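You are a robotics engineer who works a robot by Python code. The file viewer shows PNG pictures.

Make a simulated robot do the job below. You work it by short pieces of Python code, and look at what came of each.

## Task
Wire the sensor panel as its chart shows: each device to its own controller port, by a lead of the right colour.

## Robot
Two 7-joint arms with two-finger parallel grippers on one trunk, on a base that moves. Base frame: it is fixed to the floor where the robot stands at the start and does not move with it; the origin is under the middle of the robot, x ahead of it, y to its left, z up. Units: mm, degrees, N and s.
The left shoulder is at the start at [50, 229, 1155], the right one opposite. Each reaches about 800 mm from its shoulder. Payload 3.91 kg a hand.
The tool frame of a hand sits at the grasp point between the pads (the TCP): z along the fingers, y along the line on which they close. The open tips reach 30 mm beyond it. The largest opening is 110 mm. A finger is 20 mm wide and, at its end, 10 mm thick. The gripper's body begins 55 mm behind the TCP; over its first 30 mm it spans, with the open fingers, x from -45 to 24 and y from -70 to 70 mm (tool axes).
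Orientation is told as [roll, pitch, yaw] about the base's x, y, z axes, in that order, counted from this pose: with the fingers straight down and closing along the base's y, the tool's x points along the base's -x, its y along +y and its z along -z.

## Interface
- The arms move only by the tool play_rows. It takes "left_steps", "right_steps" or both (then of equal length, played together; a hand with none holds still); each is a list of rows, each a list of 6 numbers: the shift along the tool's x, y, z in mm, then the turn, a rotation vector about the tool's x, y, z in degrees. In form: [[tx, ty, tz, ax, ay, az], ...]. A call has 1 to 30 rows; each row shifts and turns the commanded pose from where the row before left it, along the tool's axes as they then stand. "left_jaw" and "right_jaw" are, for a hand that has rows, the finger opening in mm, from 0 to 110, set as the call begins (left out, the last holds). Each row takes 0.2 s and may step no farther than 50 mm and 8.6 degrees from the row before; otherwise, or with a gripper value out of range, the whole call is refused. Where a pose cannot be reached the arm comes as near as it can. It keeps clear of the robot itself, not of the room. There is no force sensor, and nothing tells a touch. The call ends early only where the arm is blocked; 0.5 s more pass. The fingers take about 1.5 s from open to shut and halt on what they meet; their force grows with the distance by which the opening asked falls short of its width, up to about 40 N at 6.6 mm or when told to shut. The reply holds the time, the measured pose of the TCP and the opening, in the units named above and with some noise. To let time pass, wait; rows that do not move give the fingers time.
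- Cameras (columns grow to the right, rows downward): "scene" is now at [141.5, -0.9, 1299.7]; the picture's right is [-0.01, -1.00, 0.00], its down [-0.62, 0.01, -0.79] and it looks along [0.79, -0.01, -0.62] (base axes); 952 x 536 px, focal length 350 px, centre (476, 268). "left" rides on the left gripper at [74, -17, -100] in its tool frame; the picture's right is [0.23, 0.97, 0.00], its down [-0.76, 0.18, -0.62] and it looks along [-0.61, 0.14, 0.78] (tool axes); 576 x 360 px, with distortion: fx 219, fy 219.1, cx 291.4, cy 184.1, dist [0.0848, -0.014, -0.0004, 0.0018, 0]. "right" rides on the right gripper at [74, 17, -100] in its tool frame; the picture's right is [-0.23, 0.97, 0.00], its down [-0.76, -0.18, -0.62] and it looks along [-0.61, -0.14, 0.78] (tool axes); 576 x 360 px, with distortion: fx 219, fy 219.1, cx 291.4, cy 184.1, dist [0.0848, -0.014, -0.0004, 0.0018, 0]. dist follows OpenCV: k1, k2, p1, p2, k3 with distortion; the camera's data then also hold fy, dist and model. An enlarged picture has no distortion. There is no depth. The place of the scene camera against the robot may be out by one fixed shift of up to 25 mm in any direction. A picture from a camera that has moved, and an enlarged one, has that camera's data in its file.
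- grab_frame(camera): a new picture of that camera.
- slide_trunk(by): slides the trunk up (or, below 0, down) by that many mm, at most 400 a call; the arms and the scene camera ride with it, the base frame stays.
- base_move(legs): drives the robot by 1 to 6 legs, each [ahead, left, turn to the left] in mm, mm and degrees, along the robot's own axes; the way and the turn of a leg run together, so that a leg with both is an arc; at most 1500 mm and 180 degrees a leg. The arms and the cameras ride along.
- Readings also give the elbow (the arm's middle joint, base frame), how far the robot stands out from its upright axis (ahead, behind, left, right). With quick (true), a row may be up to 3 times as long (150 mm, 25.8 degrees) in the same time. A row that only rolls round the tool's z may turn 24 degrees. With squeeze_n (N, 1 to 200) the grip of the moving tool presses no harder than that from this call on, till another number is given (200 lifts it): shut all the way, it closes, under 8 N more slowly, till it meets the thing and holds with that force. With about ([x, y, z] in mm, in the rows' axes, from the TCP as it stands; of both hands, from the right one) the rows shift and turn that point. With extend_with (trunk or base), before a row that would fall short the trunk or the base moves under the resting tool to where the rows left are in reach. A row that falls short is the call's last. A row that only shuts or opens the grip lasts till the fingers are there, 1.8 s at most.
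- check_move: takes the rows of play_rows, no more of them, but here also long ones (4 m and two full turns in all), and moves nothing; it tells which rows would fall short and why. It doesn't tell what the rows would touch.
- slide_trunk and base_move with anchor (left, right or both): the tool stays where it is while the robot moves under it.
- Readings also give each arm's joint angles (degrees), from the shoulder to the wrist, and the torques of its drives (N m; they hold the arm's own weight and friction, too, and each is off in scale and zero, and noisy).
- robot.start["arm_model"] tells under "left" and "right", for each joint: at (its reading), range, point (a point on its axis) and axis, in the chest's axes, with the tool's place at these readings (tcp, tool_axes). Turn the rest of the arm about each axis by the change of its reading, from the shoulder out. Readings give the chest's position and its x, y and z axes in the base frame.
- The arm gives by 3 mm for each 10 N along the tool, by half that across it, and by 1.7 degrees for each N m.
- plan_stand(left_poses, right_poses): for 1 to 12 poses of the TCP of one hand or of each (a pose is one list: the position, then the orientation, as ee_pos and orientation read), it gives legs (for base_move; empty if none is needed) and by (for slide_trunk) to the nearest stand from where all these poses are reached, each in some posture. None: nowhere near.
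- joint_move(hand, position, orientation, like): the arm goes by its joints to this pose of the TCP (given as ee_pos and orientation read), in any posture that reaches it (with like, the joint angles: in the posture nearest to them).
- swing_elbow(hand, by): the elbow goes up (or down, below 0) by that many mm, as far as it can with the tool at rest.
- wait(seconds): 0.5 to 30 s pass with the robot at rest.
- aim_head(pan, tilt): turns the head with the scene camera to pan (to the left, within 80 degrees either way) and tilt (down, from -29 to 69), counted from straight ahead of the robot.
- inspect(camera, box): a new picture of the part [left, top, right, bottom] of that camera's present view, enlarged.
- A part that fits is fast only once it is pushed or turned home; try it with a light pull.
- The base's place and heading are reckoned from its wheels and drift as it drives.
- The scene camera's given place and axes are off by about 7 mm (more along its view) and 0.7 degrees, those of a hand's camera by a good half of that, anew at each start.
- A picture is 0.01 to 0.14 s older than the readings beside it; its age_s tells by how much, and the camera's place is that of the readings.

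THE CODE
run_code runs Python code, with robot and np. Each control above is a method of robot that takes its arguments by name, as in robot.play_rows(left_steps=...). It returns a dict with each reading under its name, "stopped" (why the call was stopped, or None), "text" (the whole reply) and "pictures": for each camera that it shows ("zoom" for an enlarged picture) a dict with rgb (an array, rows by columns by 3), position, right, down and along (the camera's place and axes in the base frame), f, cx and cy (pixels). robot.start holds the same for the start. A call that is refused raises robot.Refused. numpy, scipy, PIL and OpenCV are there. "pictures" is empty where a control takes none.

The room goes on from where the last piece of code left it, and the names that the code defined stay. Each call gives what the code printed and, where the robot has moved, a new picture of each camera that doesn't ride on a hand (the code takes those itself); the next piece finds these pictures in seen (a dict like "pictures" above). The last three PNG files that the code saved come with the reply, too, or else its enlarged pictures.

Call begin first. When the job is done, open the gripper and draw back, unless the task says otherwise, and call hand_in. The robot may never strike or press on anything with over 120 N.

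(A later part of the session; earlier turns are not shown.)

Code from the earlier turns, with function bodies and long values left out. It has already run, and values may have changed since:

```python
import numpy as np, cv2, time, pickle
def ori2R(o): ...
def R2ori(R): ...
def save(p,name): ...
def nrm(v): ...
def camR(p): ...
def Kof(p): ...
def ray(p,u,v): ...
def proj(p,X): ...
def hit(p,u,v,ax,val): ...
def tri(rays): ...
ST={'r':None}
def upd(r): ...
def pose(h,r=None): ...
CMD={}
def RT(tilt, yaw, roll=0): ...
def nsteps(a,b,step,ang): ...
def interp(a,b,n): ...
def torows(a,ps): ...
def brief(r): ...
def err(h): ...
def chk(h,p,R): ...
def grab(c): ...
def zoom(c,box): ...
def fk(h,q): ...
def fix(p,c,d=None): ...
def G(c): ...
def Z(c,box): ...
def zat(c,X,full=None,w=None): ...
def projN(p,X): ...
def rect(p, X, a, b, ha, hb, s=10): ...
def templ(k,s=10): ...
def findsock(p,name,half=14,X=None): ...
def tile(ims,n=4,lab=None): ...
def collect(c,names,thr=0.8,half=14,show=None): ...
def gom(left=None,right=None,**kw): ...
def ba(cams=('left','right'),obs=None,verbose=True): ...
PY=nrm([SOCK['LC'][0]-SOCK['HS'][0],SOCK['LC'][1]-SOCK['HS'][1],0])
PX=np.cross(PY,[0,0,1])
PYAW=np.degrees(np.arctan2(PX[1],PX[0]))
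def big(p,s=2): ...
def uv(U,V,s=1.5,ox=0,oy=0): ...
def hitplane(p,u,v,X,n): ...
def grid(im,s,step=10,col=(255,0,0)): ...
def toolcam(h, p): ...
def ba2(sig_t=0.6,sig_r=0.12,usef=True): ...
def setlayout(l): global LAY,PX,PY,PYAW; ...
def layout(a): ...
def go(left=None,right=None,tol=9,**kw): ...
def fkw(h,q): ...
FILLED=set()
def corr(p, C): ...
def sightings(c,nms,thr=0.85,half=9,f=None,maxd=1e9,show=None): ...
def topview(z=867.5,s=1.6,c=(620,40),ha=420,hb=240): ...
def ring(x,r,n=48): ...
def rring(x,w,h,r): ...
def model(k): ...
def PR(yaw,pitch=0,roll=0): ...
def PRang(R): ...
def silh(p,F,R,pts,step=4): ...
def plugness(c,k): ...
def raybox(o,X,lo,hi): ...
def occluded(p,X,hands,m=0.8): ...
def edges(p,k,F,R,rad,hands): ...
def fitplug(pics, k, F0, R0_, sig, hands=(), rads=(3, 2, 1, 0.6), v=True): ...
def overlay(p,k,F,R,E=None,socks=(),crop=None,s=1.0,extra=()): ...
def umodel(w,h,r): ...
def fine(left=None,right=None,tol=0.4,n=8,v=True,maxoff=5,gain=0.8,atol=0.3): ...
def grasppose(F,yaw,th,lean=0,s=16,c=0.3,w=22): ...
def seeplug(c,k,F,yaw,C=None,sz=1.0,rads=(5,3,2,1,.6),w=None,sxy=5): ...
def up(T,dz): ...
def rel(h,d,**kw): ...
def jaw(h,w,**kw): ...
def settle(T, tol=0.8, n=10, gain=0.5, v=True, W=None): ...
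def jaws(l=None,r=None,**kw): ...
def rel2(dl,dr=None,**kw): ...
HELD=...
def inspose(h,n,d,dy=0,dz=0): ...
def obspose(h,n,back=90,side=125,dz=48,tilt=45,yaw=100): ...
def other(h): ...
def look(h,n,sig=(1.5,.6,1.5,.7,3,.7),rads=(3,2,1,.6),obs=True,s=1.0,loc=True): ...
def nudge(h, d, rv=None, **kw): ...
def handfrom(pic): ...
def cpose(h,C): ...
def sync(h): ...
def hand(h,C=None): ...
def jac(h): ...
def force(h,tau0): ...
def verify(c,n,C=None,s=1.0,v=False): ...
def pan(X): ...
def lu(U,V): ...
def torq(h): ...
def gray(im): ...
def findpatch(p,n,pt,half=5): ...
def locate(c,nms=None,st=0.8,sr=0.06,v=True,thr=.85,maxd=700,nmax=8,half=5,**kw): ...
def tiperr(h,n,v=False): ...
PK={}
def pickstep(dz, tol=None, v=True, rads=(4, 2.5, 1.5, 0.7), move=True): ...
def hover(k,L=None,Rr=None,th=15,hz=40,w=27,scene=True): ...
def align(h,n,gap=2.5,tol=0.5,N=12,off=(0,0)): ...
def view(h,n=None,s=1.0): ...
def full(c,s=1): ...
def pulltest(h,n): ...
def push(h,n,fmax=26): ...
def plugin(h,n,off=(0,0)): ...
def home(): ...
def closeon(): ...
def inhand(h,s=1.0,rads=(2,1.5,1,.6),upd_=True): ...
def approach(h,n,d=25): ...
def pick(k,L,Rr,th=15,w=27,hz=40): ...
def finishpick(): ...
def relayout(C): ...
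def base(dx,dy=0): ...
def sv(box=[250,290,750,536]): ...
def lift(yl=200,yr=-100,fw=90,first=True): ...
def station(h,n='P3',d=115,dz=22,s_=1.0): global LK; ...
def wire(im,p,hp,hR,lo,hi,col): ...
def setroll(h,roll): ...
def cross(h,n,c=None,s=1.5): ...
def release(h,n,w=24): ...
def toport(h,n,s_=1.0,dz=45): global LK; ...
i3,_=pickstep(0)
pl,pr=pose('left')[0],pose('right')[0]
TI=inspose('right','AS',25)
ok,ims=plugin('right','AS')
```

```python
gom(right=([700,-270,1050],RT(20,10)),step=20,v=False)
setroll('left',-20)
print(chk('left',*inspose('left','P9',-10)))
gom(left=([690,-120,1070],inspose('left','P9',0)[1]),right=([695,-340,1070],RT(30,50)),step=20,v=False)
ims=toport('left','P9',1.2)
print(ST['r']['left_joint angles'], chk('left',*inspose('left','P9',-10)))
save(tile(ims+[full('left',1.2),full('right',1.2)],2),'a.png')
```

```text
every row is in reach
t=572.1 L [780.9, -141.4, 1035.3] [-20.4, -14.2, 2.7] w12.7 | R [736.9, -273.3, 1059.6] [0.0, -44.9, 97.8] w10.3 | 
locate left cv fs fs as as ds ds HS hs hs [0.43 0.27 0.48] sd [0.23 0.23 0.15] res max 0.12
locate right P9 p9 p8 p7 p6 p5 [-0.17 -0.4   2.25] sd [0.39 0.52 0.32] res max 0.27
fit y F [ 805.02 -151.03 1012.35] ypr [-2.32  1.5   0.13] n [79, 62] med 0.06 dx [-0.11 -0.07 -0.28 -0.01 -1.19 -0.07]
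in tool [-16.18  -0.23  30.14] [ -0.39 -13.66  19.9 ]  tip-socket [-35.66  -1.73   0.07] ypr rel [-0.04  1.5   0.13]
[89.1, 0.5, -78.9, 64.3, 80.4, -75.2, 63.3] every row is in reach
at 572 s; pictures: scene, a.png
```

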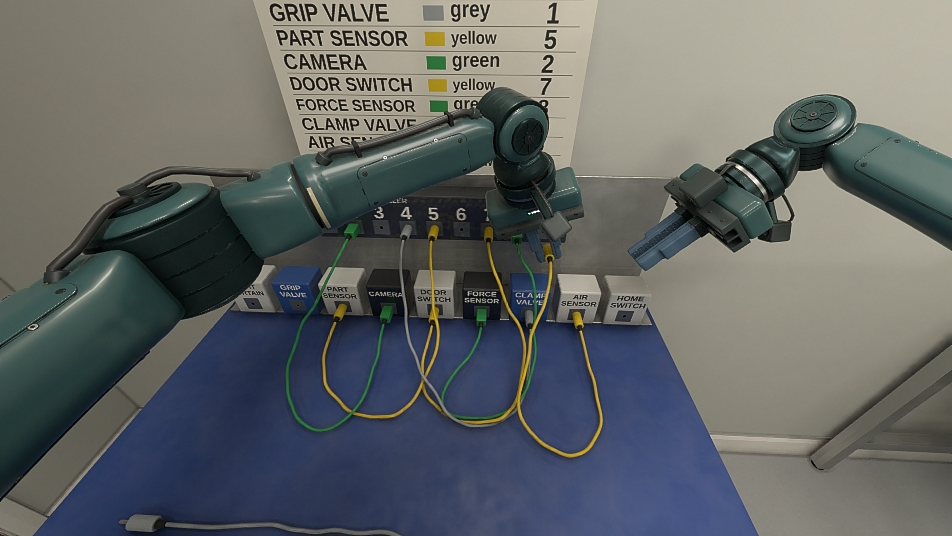

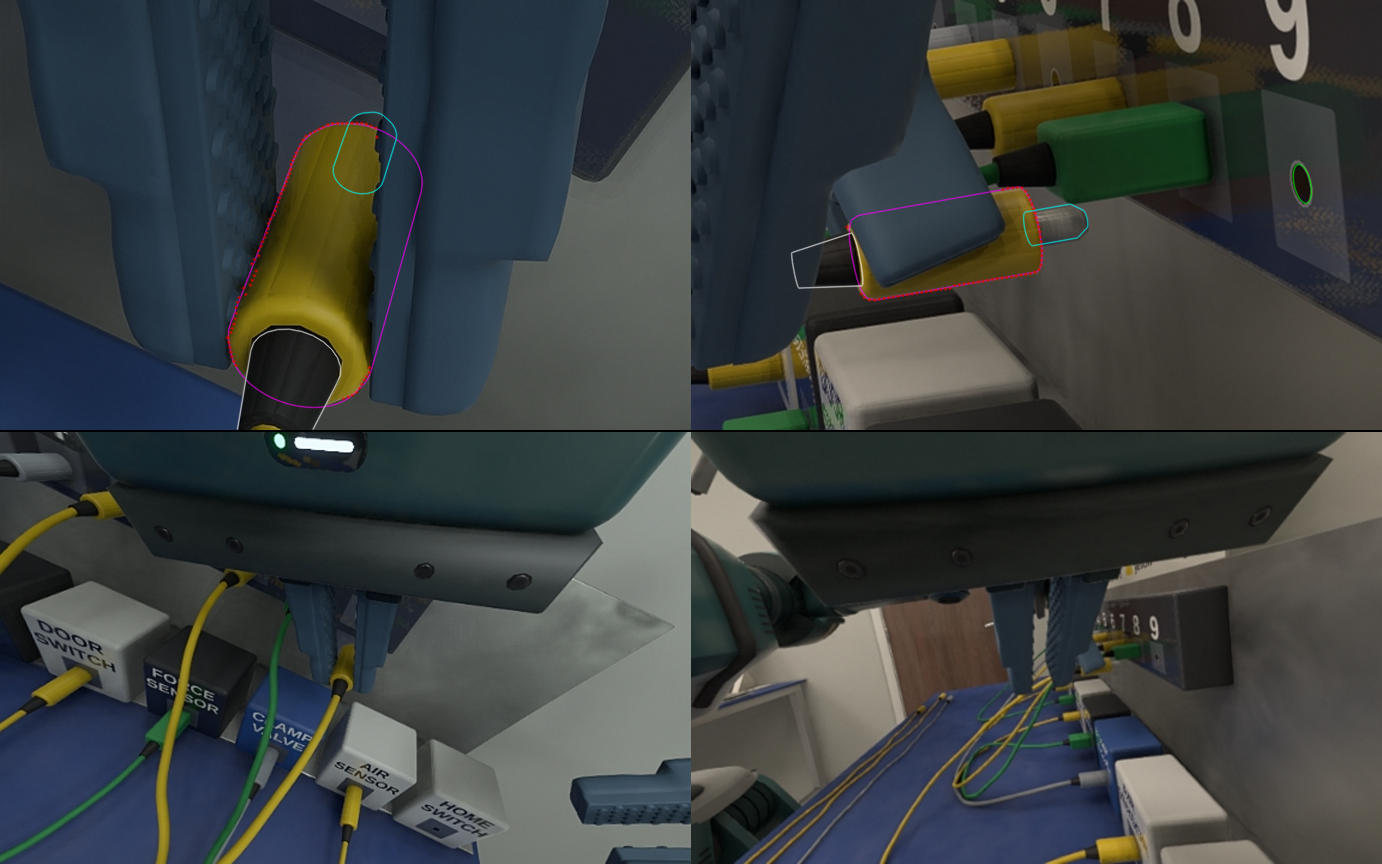

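```python
_release=release
def release(h,n,w=21):
    jaw(h,w); FILLED.add(n); HELD.pop(h)
    ax=-CMD[h][1][:,2]
    rel(h,ax*20-PX*3,step=6,v=False)
    rel(h,-PX*40+[0,0,30]+PY*(ax@PY)*20,step=15,hold=1)
ok,ims=plugin('left','P9')
if ok: ims.append(verify('right','P9'))
save(tile(ims,2),'a.png')
```

```text
align 0 [-35.66  -1.73   0.07] [ 0.04 -1.5  -0.03]
  align 1 [-6.63  1.56  1.44] [ 0.02 -0.35 -0.13]
  align 2 [-4.68  1.2  -0.66] [ 0.01  0.12 -0.14]
  align 3 [-3.04  0.05 -0.06] [ 0.03  0.01 -0.09]
  push cmd -0.0 [-0.25 -0.18  0.4 ] F [ 1. -1. -2.]
  push cmd 3.0 [ 1.66 -0.06  0.54] F [ 3. -1. -2.]
  push cmd 6.0 [ 3.38 -0.13  0.45] F [ 5. -3. -2.]
  push cmd 9.0 [ 5.19 -0.11  0.39] F [10. -3. -1.]
  push cmd 11.0 [ 7.9  -0.09  0.38] F [ 8. -4. -3.]
  push cmd 13.0 [ 8.83 -0.02  0.55] F [10. -3. -1.]
   weak fix (2, array([0.31, 0.32, 0.55]), np.float64(0.09382534457923232))
  push cmd 15.0 [ 8.88 -0.16  0.22] F [15. -3. -1.]
  pull 2.5 [ 8.92 -0.06  0.44] [-4.1 -0.4 -3.2]
 inhand left was [-16.18  -0.23  30.14] now [-16.4   -0.15  30.3 ] [ -0.27 -13.6   19.93] 77
t=585.5 L [781.0, -125.9, 1082.3] [-20.6, -13.0, 2.8] w21.2 | R [737.6, -272.8, 1059.5] [0.1, -45.0, 97.8] w10.3 | 
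verify left P9 front face - socket [ 0.36 -0.02 -0.03] 70
RESULT P9 True
verify right P9 front face - socket [-0.25 -0.02  0.19] 98
at 585 s; pictures: scene, a.png
```

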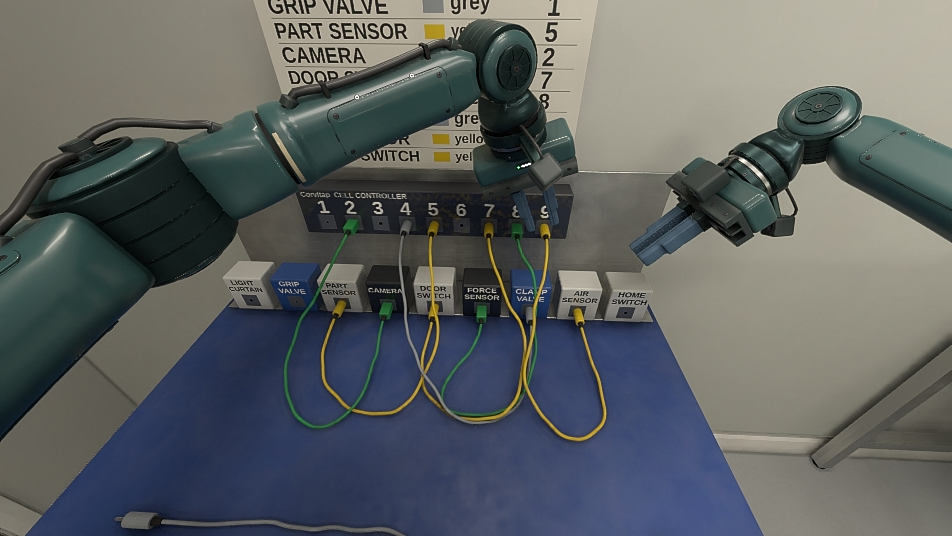

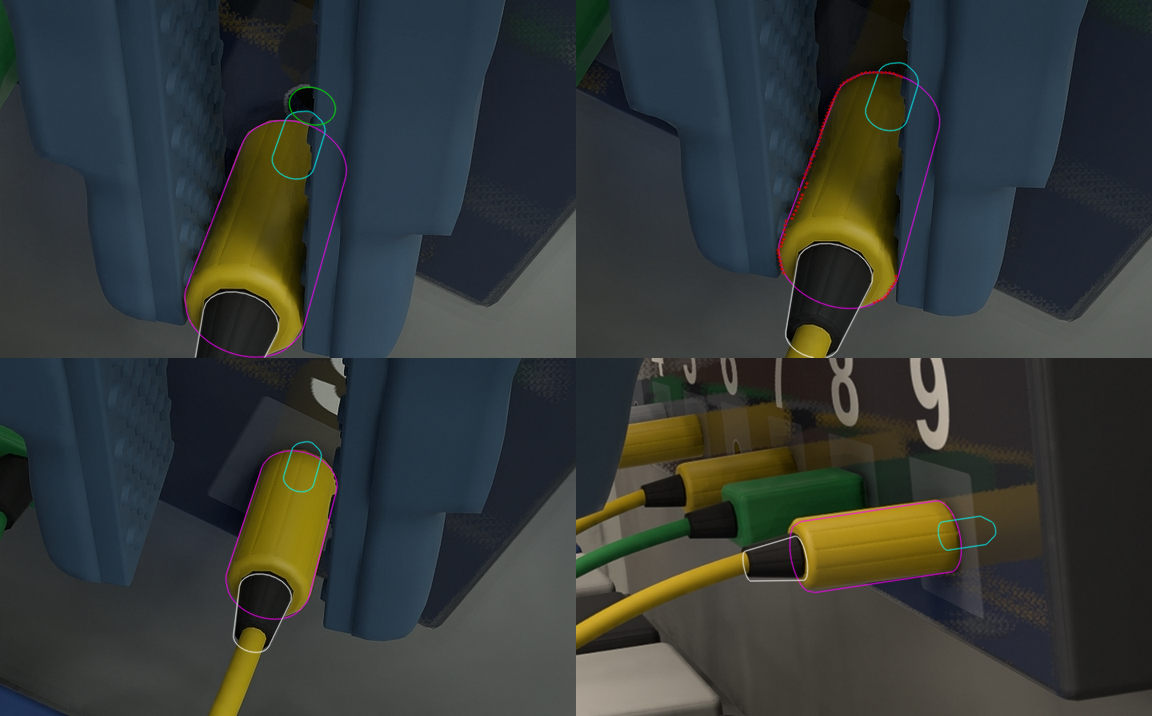

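```python
gom(left=([720,-30,1110],RT(20,0)),right=([700,-340,1090],RT(30,50)),step=25,v=False)
gom(left=([660,260,1080],RT(20,0)),right=([660,-360,1080],RT(20,0)),step=30,lj=27,rj=27,v=False)
C=base(-160,75)
save(topview(867.4),'a.png')
```

```text
t=591.6 L [507.5, 335.0, 1085.4] [0.0, -19.8, 0.1] w27.4 | R [505.6, -284.4, 1083.4] [-0.4, -19.7, 0.5] w26.7 |  [69.4, 34.6, 0.2] [1.0, 0.0045, 0.0004]
scene fix None
at 592 s; pictures: scene, a.png
```

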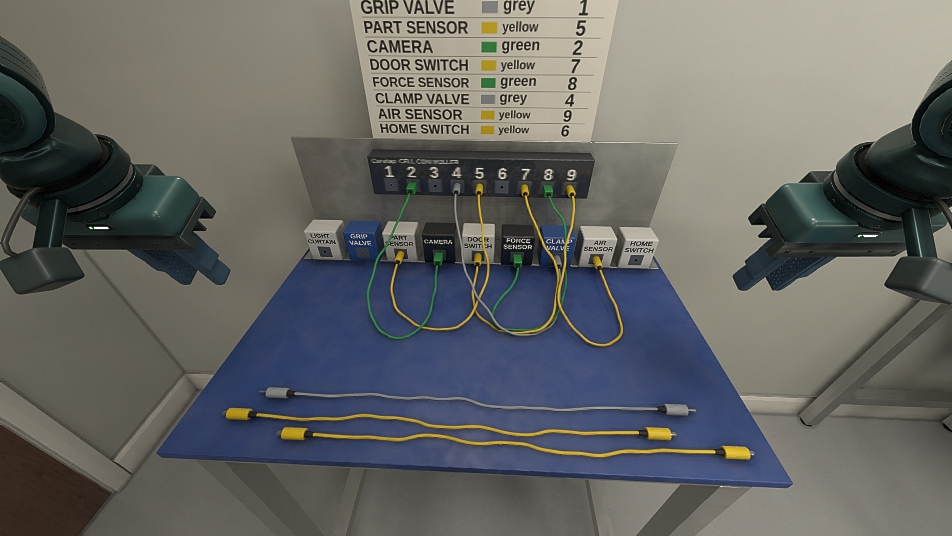

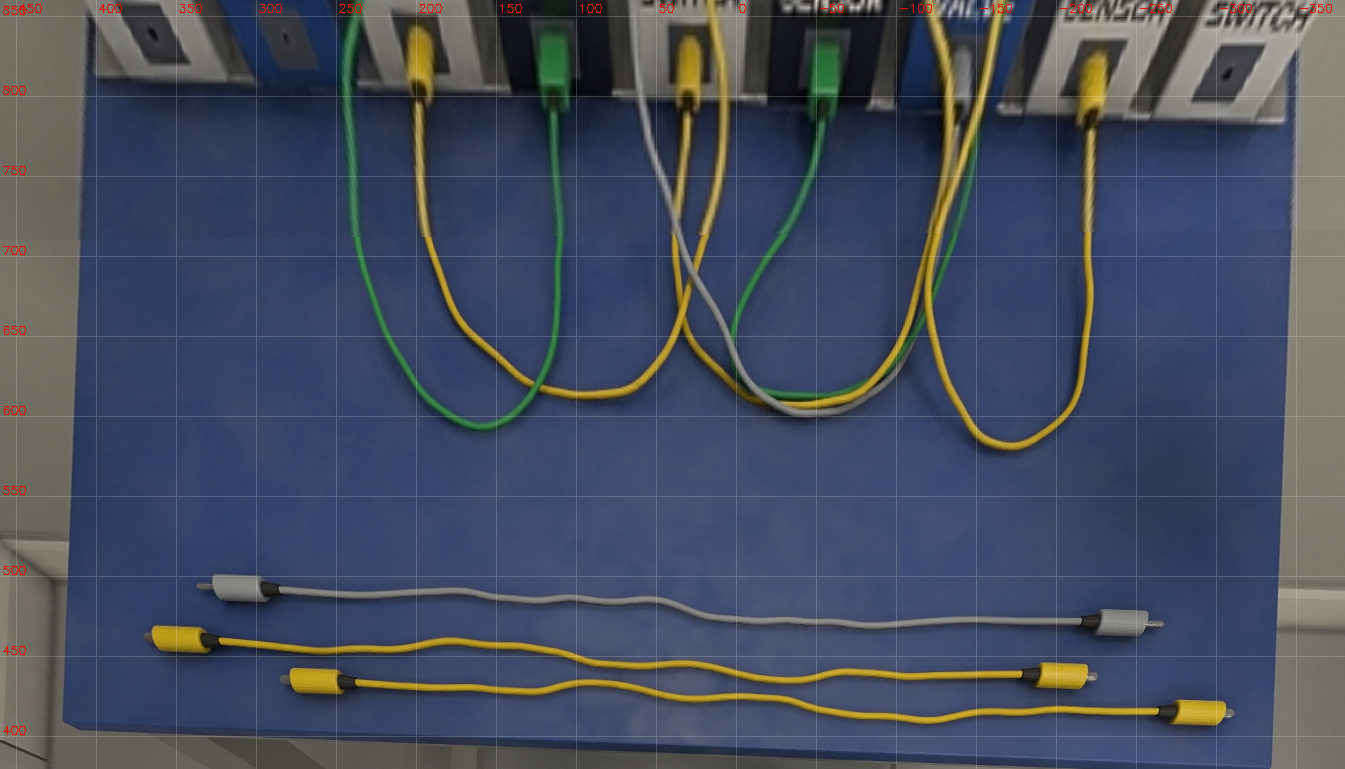

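```python
ims,i2=pick('g',(493,325,87),(470,-256,-92),w=26)
i3,_=pickstep(0)
ims=i3+finishpick()
print(ST['r']['left_joint angles'],ST['r']['right_joint angles'])
save(tile(ims,2),'a.png')
```

```text
fit g F [492.96 322.81 867.41] ypr [87.65  0.01  0.  ] n [83] med 0.02 dx [-2.19 -0.24  0.    0.   -0.01  0.65]
fit g F [ 470.26 -253.16  867.41] ypr [-92.19   0.01  -0.  ] n [86] med 0.02 dx [-2.85  0.21  0.   -0.   -0.01 -0.19]
every row is in reach every row is in reach
t=597.5 L [493.0, 300.5, 933.2] [-0.2, -15.0, 87.5] w26.5 | R [471.0, -228.8, 931.0] [-0.6, -14.7, -92.0] w26.7 | 
  left F [494.43 322.46 866.89] yaw 87.7 n 125 lm None move [ -1.5   -1.25 -27.03] 0.4
  right F [ 470.77 -253.35  867.16] yaw -92.4 n 133 lm None move [  0.94   1.26 -25.45] 0.5
  left F [492.81 324.29 867.6 ] yaw 87.7 n 102 lm None move [  1.64   1.54 -14.6 ] 0.3
  right F [ 471.34 -252.29  868.26] yaw -92.3 n 137 lm None move [ -1.64  -0.76 -15.18] 0.5
  left F [494.38 323.56 866.92] yaw 87.6 n 92 lm None move [-0.05 -0.29 -1.01] 0.2
  right F [ 471.19 -252.39  867.36] yaw -92.4 n 107 lm None move [-0.37  0.19 -0.71] 0.5
t=600.6 L [492.6, 300.4, 891.0] [-0.1, -15.0, 87.5] w12.8 | R [472.7, -229.6, 891.7] [-0.5, -14.7, -92.1] w12.5 | 
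 inhand left was [-15.39  -0.1   30.54] now [-14.99   0.08  30.05] [ -0.13 -14.96  -0.03] 57
 inhand right was [-15.73   0.3   30.21] now [-15.54   0.32  29.8 ] [ -0.   -14.62  -0.  ] 52
[75.5, 51.1, -88.1, 109.9, 69.9, -96.8, 146.4] [75.8, 54.6, -89.0, 114.3, 71.7, -97.0, 152.6]
at 601 s; pictures: scene, a.png
```

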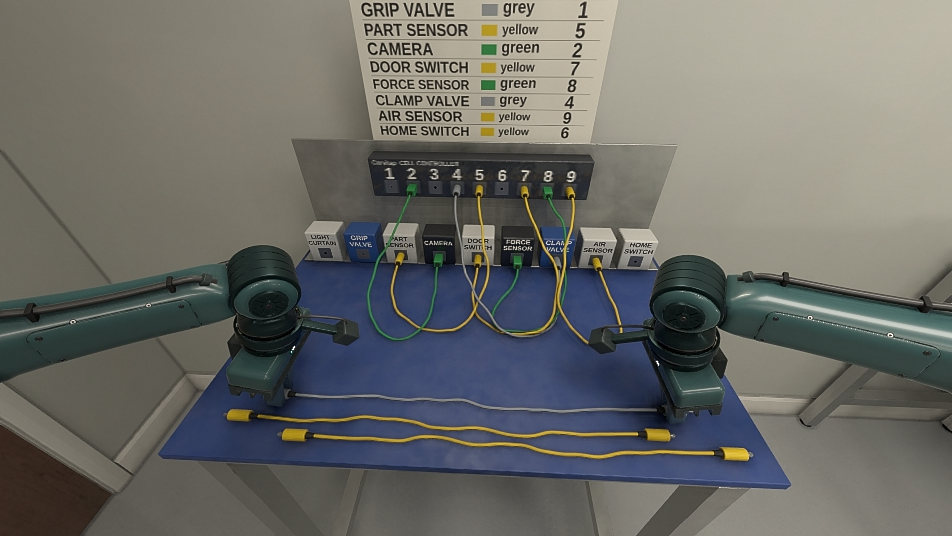

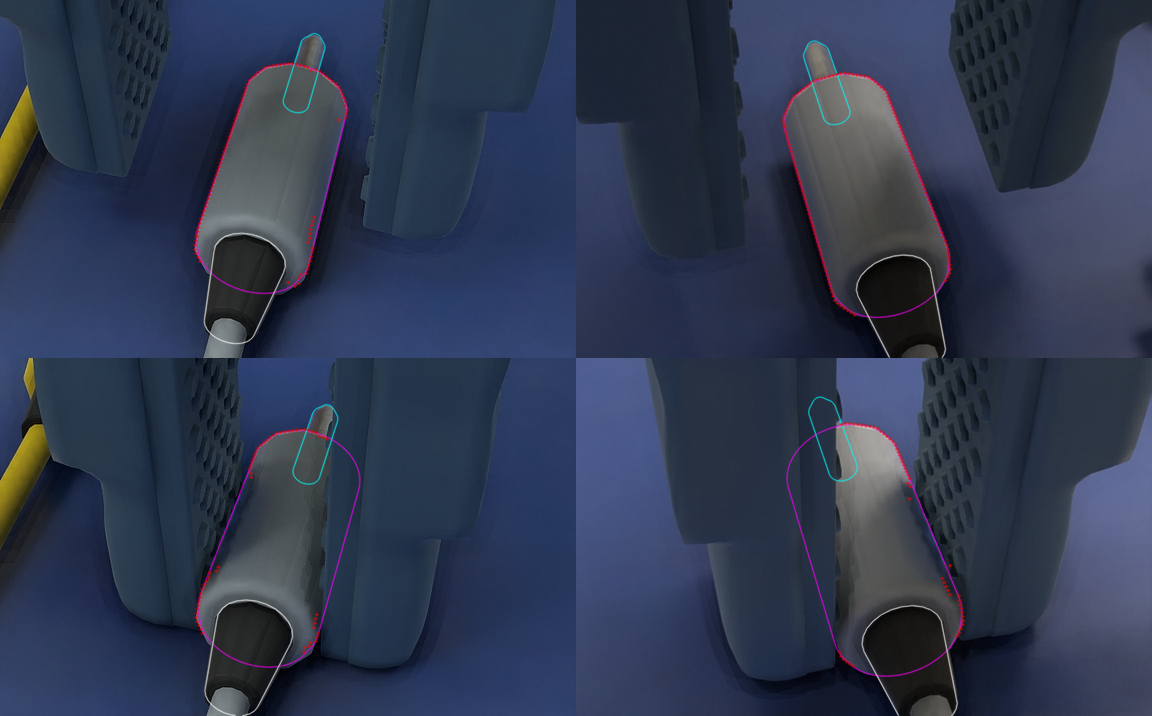

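```python
def lift2(yl,yr,x):
    pl,pr=pose('left')[0],pose('right')[0]; u=nrm((pl-pr)*[1,1,0]); xm=(pl[0]+pr[0])/2
    rel2(-u*2+[0,0,14],u*2+[0,0,14],step=4,v=False)
    a=pl-u*18+[10,0,0]; b=pr+u*15+[20,0,0]; a[2]=b[2]=990
    gom(left=(a,RT(15,75)),right=(b,RT(15,-75)),step=15,v=False)
    gom(left=([(x+xm)/2+15,(pl[1]+yl)/2,1060],RT(15,42)),right=([(x+xm)/2+10,(pr[1]+yr)/2,1060],RT(15,-42)),step=20,ang=6,v=False)
    gom(left=([x,yl,1080],RT(15,PYAW)),right=([x-10,yr,1080],RT(15,PYAW)),step=20,ang=6)
lift2(210,-70,525)
C=base(155,70)
ims=station('left','P1',s_=1.5)
save(tile(ims,2),'a.png')
```

```text
t=607.5 L [525.1, 210.9, 1081.3] [-0.1, -14.8, -2.3] w12.8 | R [514.1, -68.4, 1079.7] [0.2, -14.8, -2.0] w12.5 | 
t=609.2 L [681.3, 277.1, 1082.3] [-0.1, -14.8, -2.2] w12.8 | R [669.6, -2.9, 1077.3] [0.1, -14.9, -2.4] w12.5 |  [221.3, 104.0, 0.5] [1.0, 0.0025, -0.0004]
scene fix (array([-0.76,  0.42, -0.17]), array([-0.  , -0.03, -0.17]), (23, array([0.64, 0.32, 0.69]), np.float64(0.08600155647347345)))
layout [797.53  28.02 887.52  -2.12]
t=615.2 L [727.0, 208.7, 1060.7] [0.0, -15.3, -2.1] w12.8 | R [681.5, 84.9, 1079.6] [0.0, -44.7, 97.9] w12.5 | 
locate left P3 ps ps cam cam GV gv gv P6 p6 ds LC lc lc [-0.15 -0.1  -0.73] sd [0.2  0.2  0.21] res max 0.17
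locate right P3 p2 P1 p1 ps ps GV gv gv lc lc [-0.63  0.21  1.36] sd [0.3  0.17 0.21] res max 0.16
fit g F [ 748.94  207.16 1037.56] ypr [-2.07  1.   -0.08] n [81, 26] med 0.08 dx [-1.   -0.24  0.66  0.   -0.84  0.26]
in tool [-14.24  -0.1   28.96] [  0.15 -14.12   0.04]  tip-socket [-101.18    1.23   25.29] ypr rel [ 0.05  1.   -0.08]
at 615 s; pictures: scene, a.png
```

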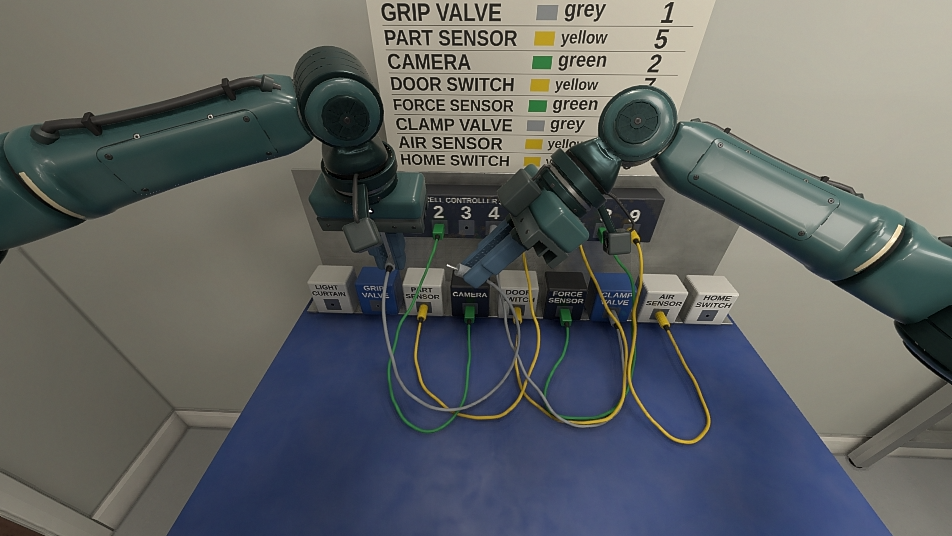

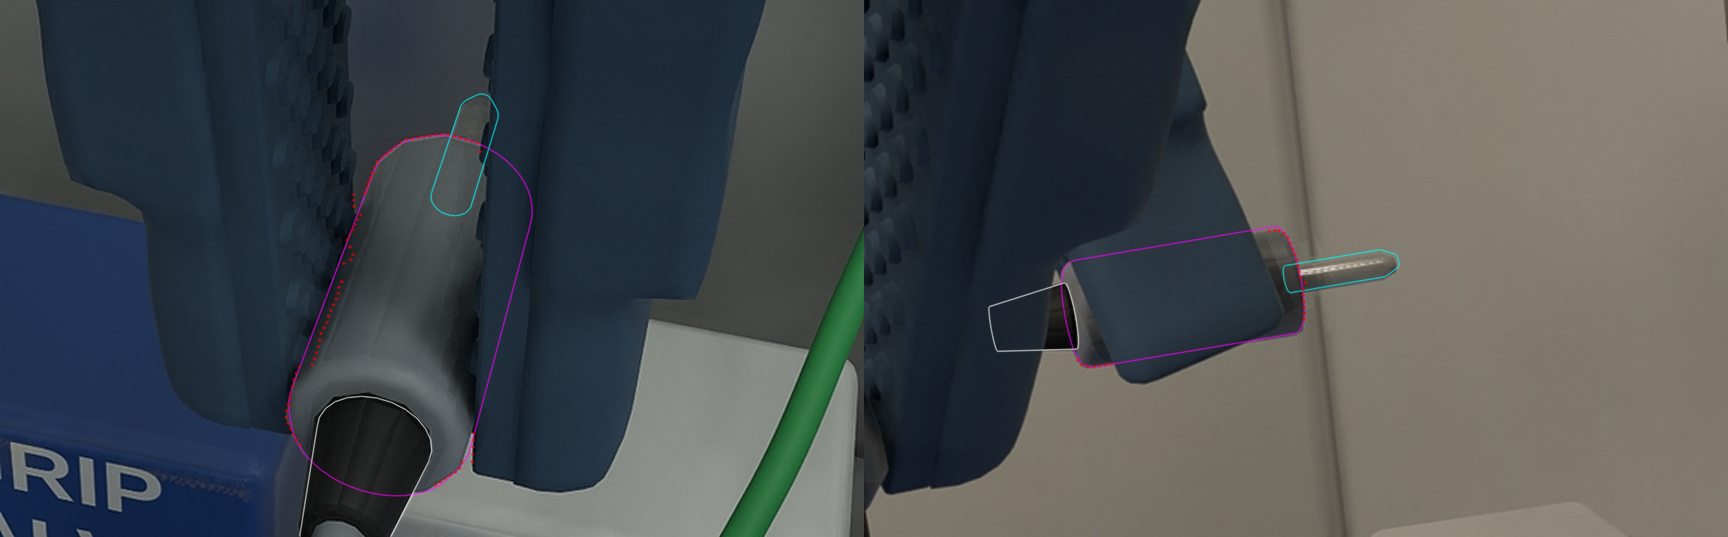

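```python
setroll('left',-10)
TI=inspose('left','GV',30)
gom(right=([665,80,1075],RT(20,20)),left=(TI[0]+[-25,15,130],TI[1]),step=20,ang=7,v=False)
approach('left','GV',30)
ok,ims=plugin('left','GV')
save(tile(ims,3),'a.png')
```

```text
t=620.7 L [755.2, 276.9, 911.0] [-10.2, -14.0, 0.3] w12.8 | R [665.7, 80.4, 1075.9] [-0.1, -20.3, 20.2] w12.5 | 
  align 0 [-16.91   2.84   0.32] [-0.01 -0.04  0.05]
  align 1 [-4.68  0.38  1.02] [0.   0.09 0.14]
  align 2 [-3.52  0.28  0.18] [-0.01 -0.03  0.09]
  push cmd -0.5 [ 0.22 -0.61 -0.2 ] F [-1. -0.  1.]
  push cmd 2.5 [ 2.46 -0.26  0.72] F [1. 1. 1.]
  push cmd 5.5 [ 4.78 -0.22  0.7 ] F [3. 1. 1.]
  push cmd 8.5 [ 7.62 -0.2   0.65] F [4. 1. 2.]
  push cmd 11.5 [ 8.54 -0.23  0.67] F [6. 1. 1.]
  push cmd 14.5 [ 9.96 -0.23  0.62] F [10. -0. -1.]
  push cmd 16.5 [13.58 -0.24  0.57] F [ 7. -0.  2.]
  push cmd 18.5 [13.81 -0.27  0.56] F [12. -0.  0.]
  pull 2.5 [13.82 -0.19  0.64] [-4.5  0.2  4.9]
 inhand left was [-14.24  -0.1   28.96] now [-14.35  -0.05  29.08] [  0.07 -14.07  10.02] 71
t=634.1 L [739.2, 279.1, 960.4] [-10.2, -14.1, 0.3] w21.6 | R [664.5, 78.5, 1074.4] [-0.1, -20.3, 20.2] w12.5 | 
verify left GV front face - socket [ 0.35 -0.2   0.01] 94
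RESULT GV True
at 634 s; pictures: scene, a.png
```

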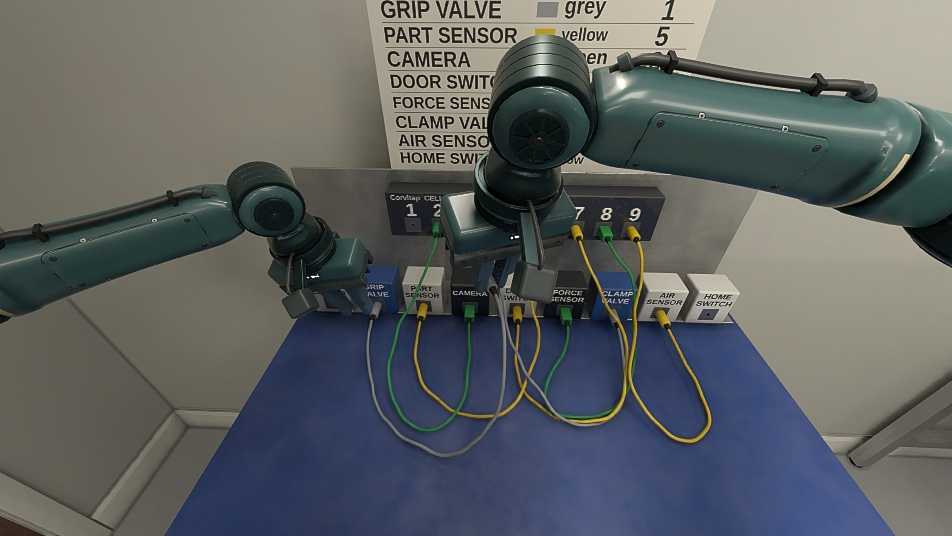

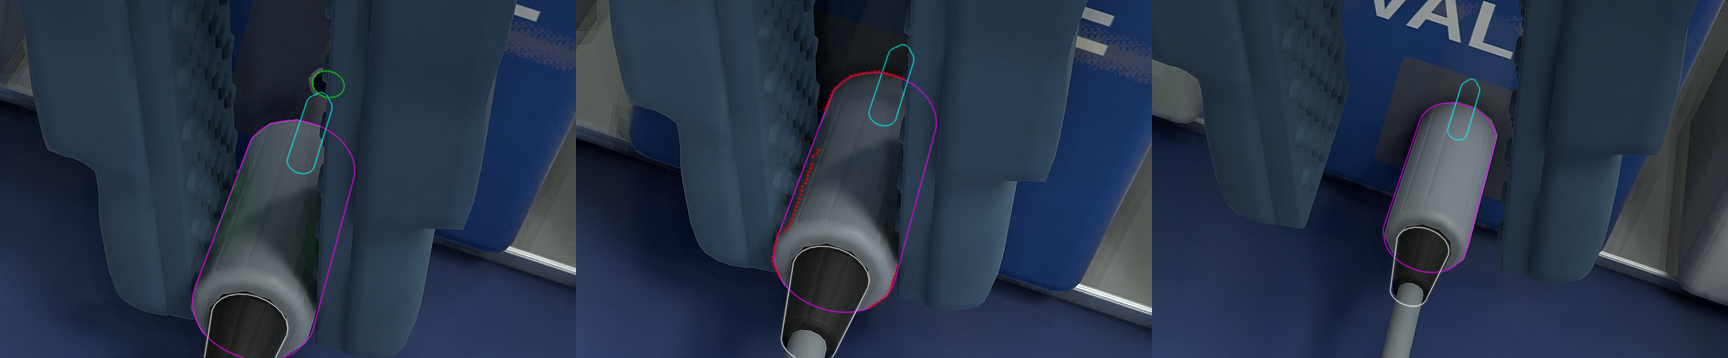

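```python
gom(left=([710,340,1050],RT(20,-10)),step=20,v=False)
setroll('right',20)
print(chk('right',*inspose('right','P1',-10)))
gom(right=([690,185,1070],inspose('right','P1',0)[1]),left=([705,400,1070],RT(30,-50)),step=20,v=False)
ims=toport('right','P1',1.4)
print(ST['r']['right_joint angles'], chk('right',*inspose('right','P1',-10)))
save(tile(ims,2),'a.png')
```

```text
every row is in reach
t=641.3 L [763.2, 331.4, 1056.4] [0.0, -44.9, -102.1] w10.3 | R [799.1, 196.3, 1037.3] [20.7, -13.5, -7.0] w12.5 | 
locate right ps gv gv cam cam P6 LC lc lc ds ds [-0.97 -0.    0.99] sd [0.22 0.19 0.15] res max 0.18
locate left p1 p2 p3 p4 p5 [-0.73 -0.36 -0.2 ] sd [0.39 0.7  0.3 ] res max 0.06
fit g F [ 821.76  204.24 1013.99] ypr [-1.76  0.44  0.22] n [78, 56] med 0.08 dx [ 0.13  0.1  -0.28 -0.   -0.82  0.13]
in tool [-15.63   0.41  29.95] [  0.41 -13.89 -19.9 ]  tip-socket [-28.29   1.08   1.58] ypr rel [0.35 0.44 0.22]
[90.5, 2.1, -80.6, 62.7, 82.2, -74.3, 65.3] every row is in reach
at 641 s; pictures: scene, a.png
```

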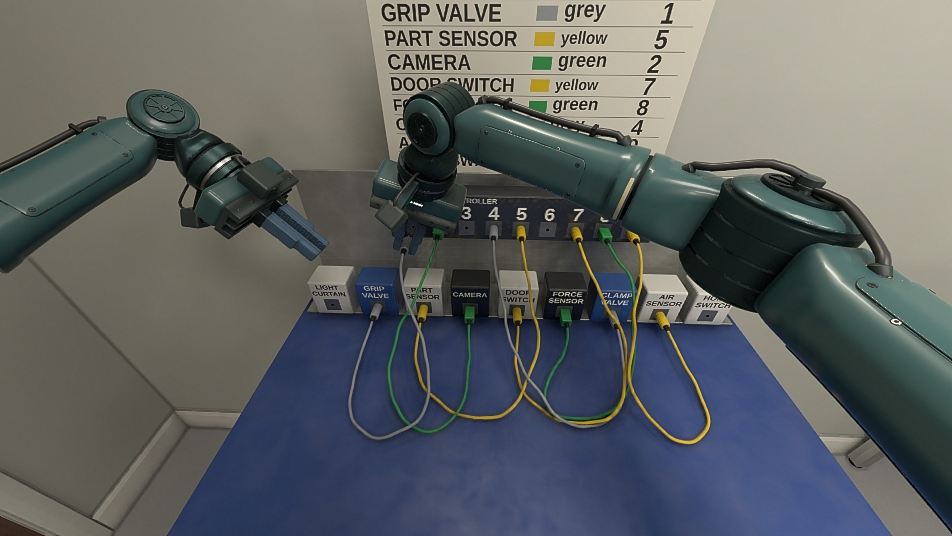

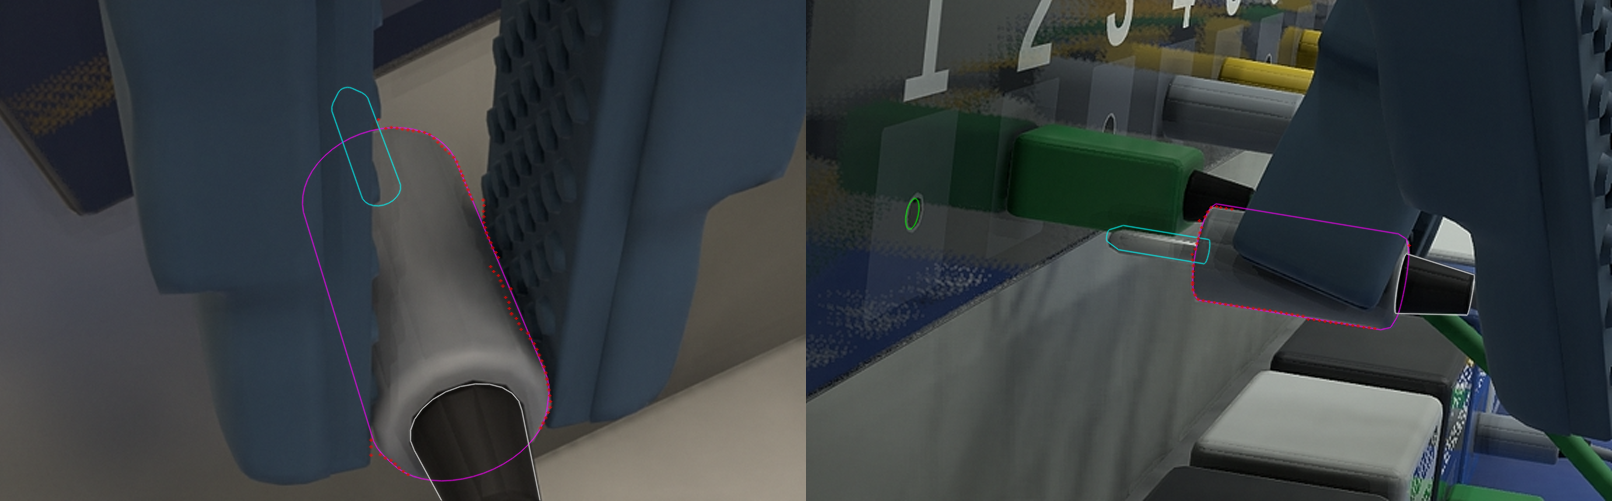

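```python
ok,ims=plugin('right','P1')
if ok: ims.append(verify('left','P1'))
else: ims.append(cross('right','P1',s=1))
save(tile(ims,2),'a.png')
```

```text
align 0 [-28.32   1.08   1.57] [ 0.07 -0.49  0.38]
  align 1 [-8.15 -0.18  0.39] [0.05 0.04 0.27]
   weak fix (6, array([0.23, 0.24, 0.19]), np.float64(0.11278698223802852))
  align 2 [-2.11  1.24 -0.33] [0.08 0.01 0.35]
  align 3 [-4.15 -0.9   0.21] [ 0.06 -0.03  0.33]
  align 4 [-3.03 -0.93 -0.01] [ 0.04 -0.03  0.22]
  align 5 [-3.24 -0.7   0.17] [ 0.04 -0.07  0.26]
  align 6 [-2.13  0.29 -0.07] [0.05 0.03 0.27]
  push cmd 0.9 [2.12 0.04 0.65] F [ 0.  0. -1.]
  push cmd 3.9 [3.81 0.02 0.58] F [ 2.  0. -2.]
  push cmd 6.9 [5.4  0.11 0.69] F [ 3.  1. -2.]
  push cmd 9.9 [7.74 0.09 0.76] F [ 4.  1. -2.]
  push cmd 12.9 [9.43 0.14 0.66] F [ 9.  3. -1.]
  push cmd 14.9 [10.1   0.    0.67] F [10.  3. -0.]
  push cmd 16.9 [13.58  0.06  0.59] F [ 8.  1. -1.]
  push cmd 18.9 [13.85  0.04  0.58] F [11.  2. -0.]
  pull 3.5 [13.98 -0.04  0.54] [-3.6 -1.9 -1.9]
 inhand right was [-15.63   0.41  29.95] now [-15.71   0.29  30.09] [  0.29 -13.88 -19.93] 77
t=658.3 L [764.1, 331.4, 1055.0] [0.0, -44.9, -102.1] w10.3 | R [795.9, 180.4, 1084.4] [20.4, -13.4, -7.1] w21.7 | 
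verify right P1 front face - socket [0.4  0.03 0.02] 58
RESULT P1 True
verify left P1 front face - socket [-0.19 -0.07  0.12] 81
at 658 s; pictures: scene, a.png
```

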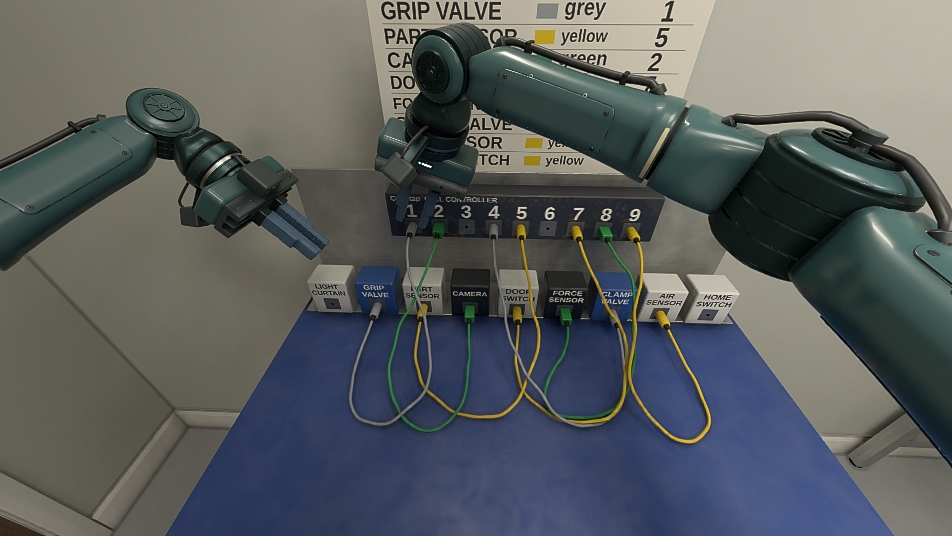

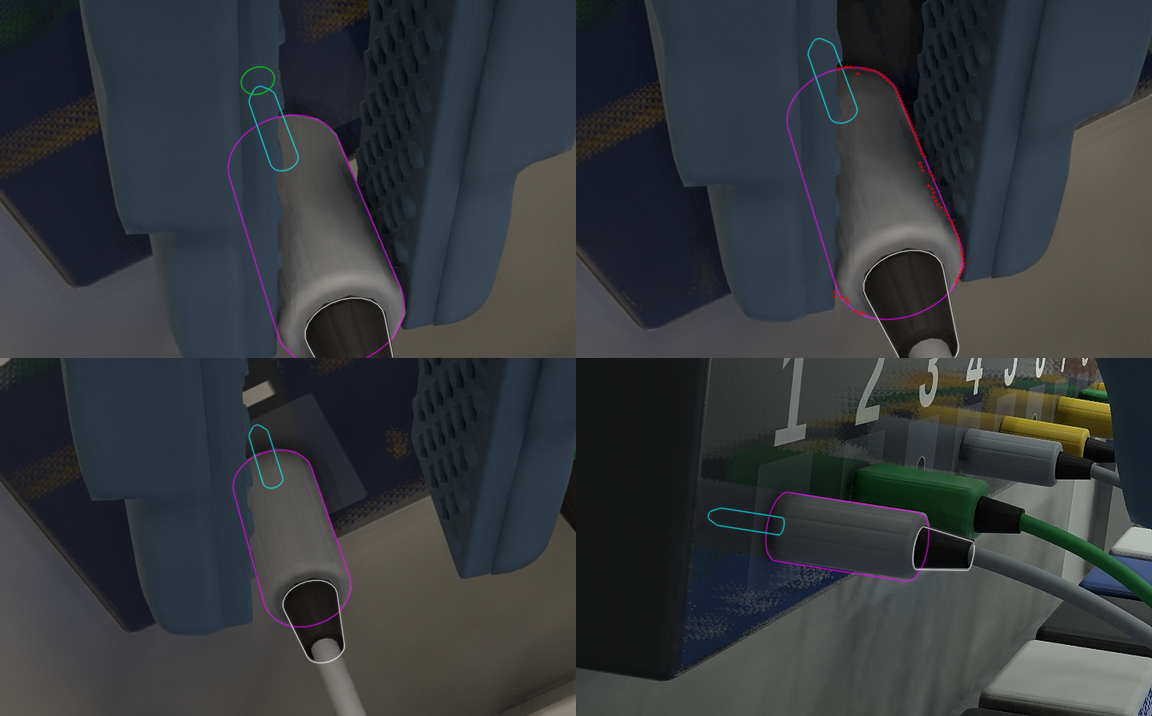

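```python
gom(right=([720,80,1110],RT(20,0)),left=([710,400,1090],RT(30,-50)),step=25,v=False)
gom(left=([660,410,1080],RT(20,0)),right=([660,-220,1080],RT(20,0)),step=30,lj=27,rj=27,v=False)
C=base(-185,-50)
ims,i2=pick('y',(461,362,88),(438,-219,-92),w=19)
i3,_=pickstep(6,tol=1)
save(tile(ims+i3,2),'a.png')
```

```text
t=664.6 L [475.3, 361.4, 1082.1] [0.1, -20.0, -0.1] w26.4 | R [478.3, -268.5, 1083.2] [-0.1, -20.1, 0.7] w26.3 |  [46.4, 57.0, 0.4] [1.0, 0.008, 0.0027]
scene fix None
fit y F [461.53 361.81 867.42] ypr [87.72  0.01 -0.  ] n [83] med 0.07 dx [-0.17 -0.47  0.01 -0.   -0.01 -0.28]
fit y F [ 439.37 -213.94  867.42] ypr [-92.1    0.01   0.  ] n [89] med 0.07 dx [-5.1   1.22  0.01  0.   -0.01 -0.1 ]
every row is in reach every row is in reach
t=670.7 L [461.4, 338.6, 931.5] [-0.1, -14.8, 88.0] w19.6 | R [441.6, -193.3, 933.0] [-0.1, -15.1, -91.9] w19.6 | 
  left F [461.65 361.66 868.05] yaw 87.6 n 127 lm None move [  0.19  -1.59 -23.95] 0.4
  right F [ 439.67 -213.7   868.16] yaw -92.3 n 135 lm None move [ -1.33   3.01 -25.14] 0.3
  left F [461.65 361.13 868.26] yaw 87.8 n 125 lm None move [ 1.42  0.71 -9.11] 0.4
  right F [ 439.88 -212.63  867.25] yaw -92.1 n 109 lm None move [ 1.43 -1.42 -8.17] 0.1
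at 673 s; pictures: scene, a.png
```

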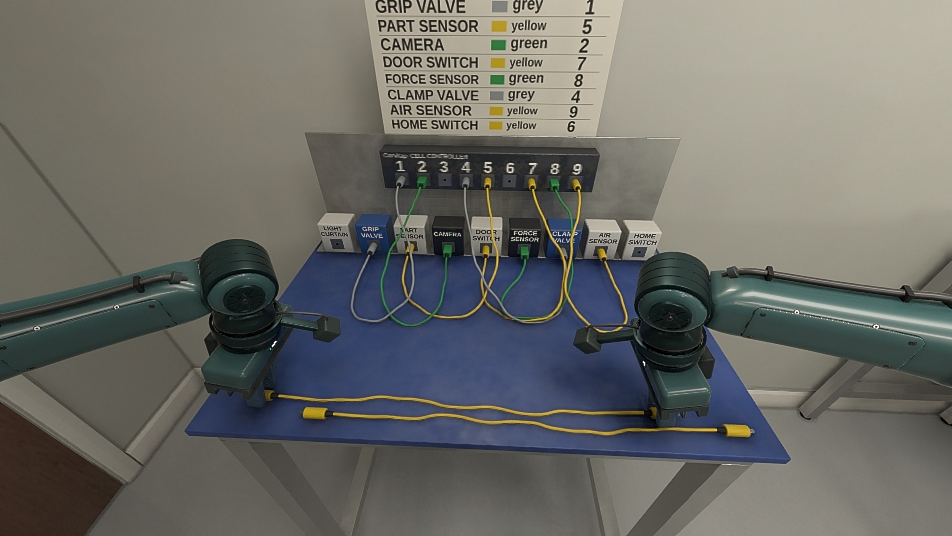

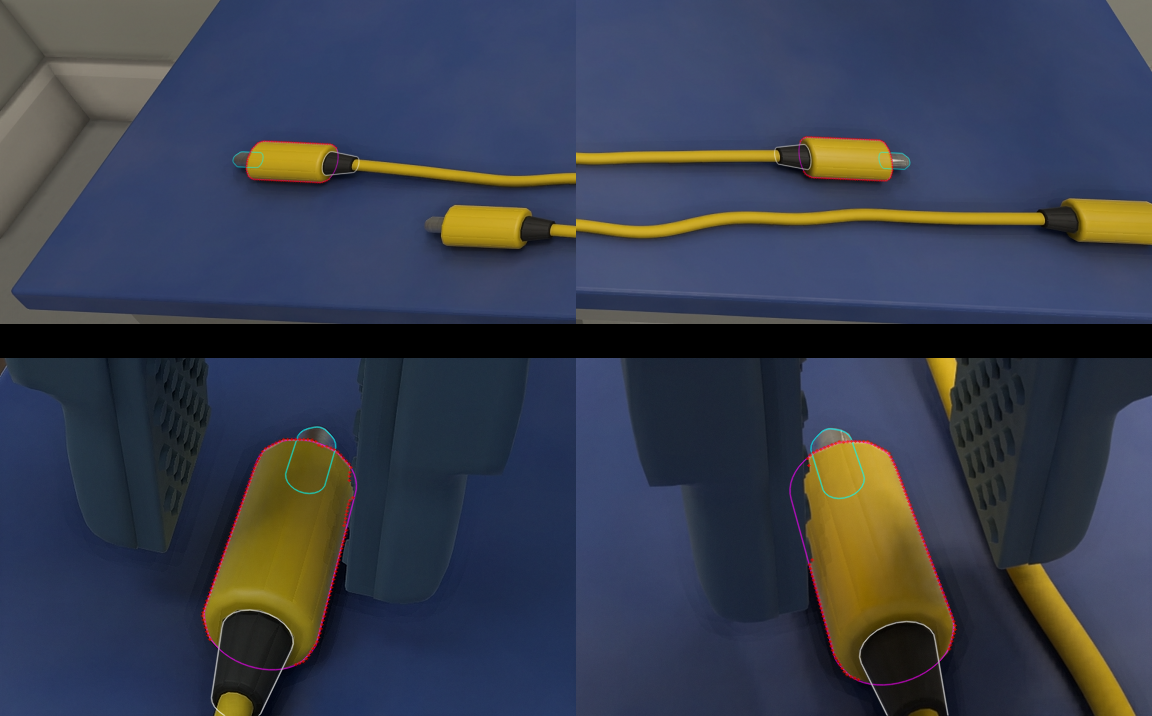

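```python
i3,_=pickstep(6,move=False,rads=(2,1.2,.6))
z=zat('right',PK['right']['F']+[-10,20,-3],w=150); p,R=handfrom(z); F=PK['right']['F']
X=np.array([F[0],F[1]+16.5,F[2]-5]); im=grid(rect(z,X,[0,1,0],[1,0,0],45,32,s=8),8,5)
print('hand vs plug',R.T@(F-p))
save(tile([im,i3[1]],2),'a.png')
```

```text
left F [463.4  362.35 867.71] yaw 87.9 n 128 lm None move [-0.88 -0.1  -0.45] 0.2
  right F [ 439.64 -213.    867.28] yaw -92.2 n 122 lm None move [ 0.41  0.04 -0.  ] 0.1
hand vs plug [-14.32   0.37  35.43]
at 673 s; pictures: a.png
```

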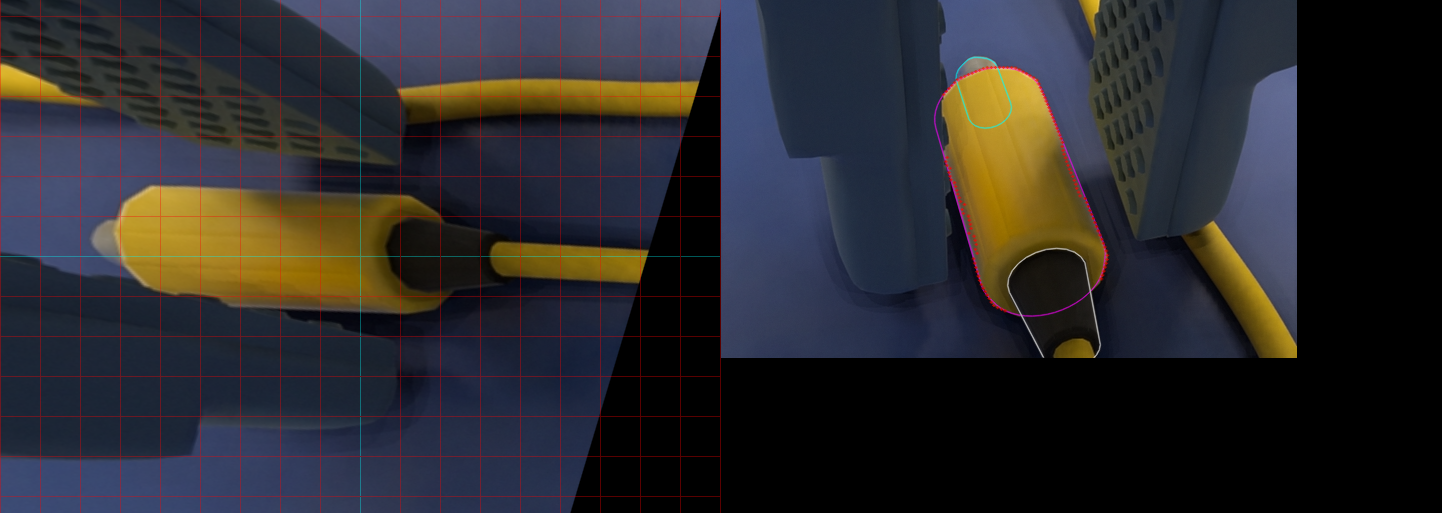

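```python
dirv=PR(PK['right']['yaw'])@[1,0,0]
rel('right',[0,0,14],step=7,v=False)
rel('right',-dirv*33+[1,0,0],step=10,rj=9,hold=3,v=False)
rel('right',[0,0,-19],step=5,hold=1)
im1=zat('right',PK['right']['F']-dirv*45,w=130)['rgb'][::-1,::-1]
jaw('right',24); jaw('right',36); jaw('right',24)
rel('right',[0,0,19],step=7,v=False)
rel('right',dirv*33-[1,0,0],step=10,rj=20,hold=1,v=False)
i3,_=pickstep(20,move=False)
z=zat('right',PK['right']['F']+[-10,20,-3],w=150); F=PK['right']['F']
X=np.array([F[0],F[1]+16.5,F[2]-5]); im=grid(rect(z,X,[0,1,0],[1,0,0],45,35,s=6),6,5)
save(tile([im1,im,i3[1]],3),'a.png')
```

```text
t=676.3 L [461.7, 338.8, 897.6] [-0.1, -14.8, 88.0] w19.6 | R [442.3, -157.5, 892.4] [0.0, -15.1, -92.0] w9.0 | 
  left F [463.43 362.44 867.69] yaw 87.8 n 130 lm None move [-0.92  0.12 13.98] 0.3
  right F [ 440.19 -213.43  868.01] yaw -92.1 n 136 lm None move [-0.88 -0.12  1.39] 0.2
at 680 s; pictures: scene, a.png
```

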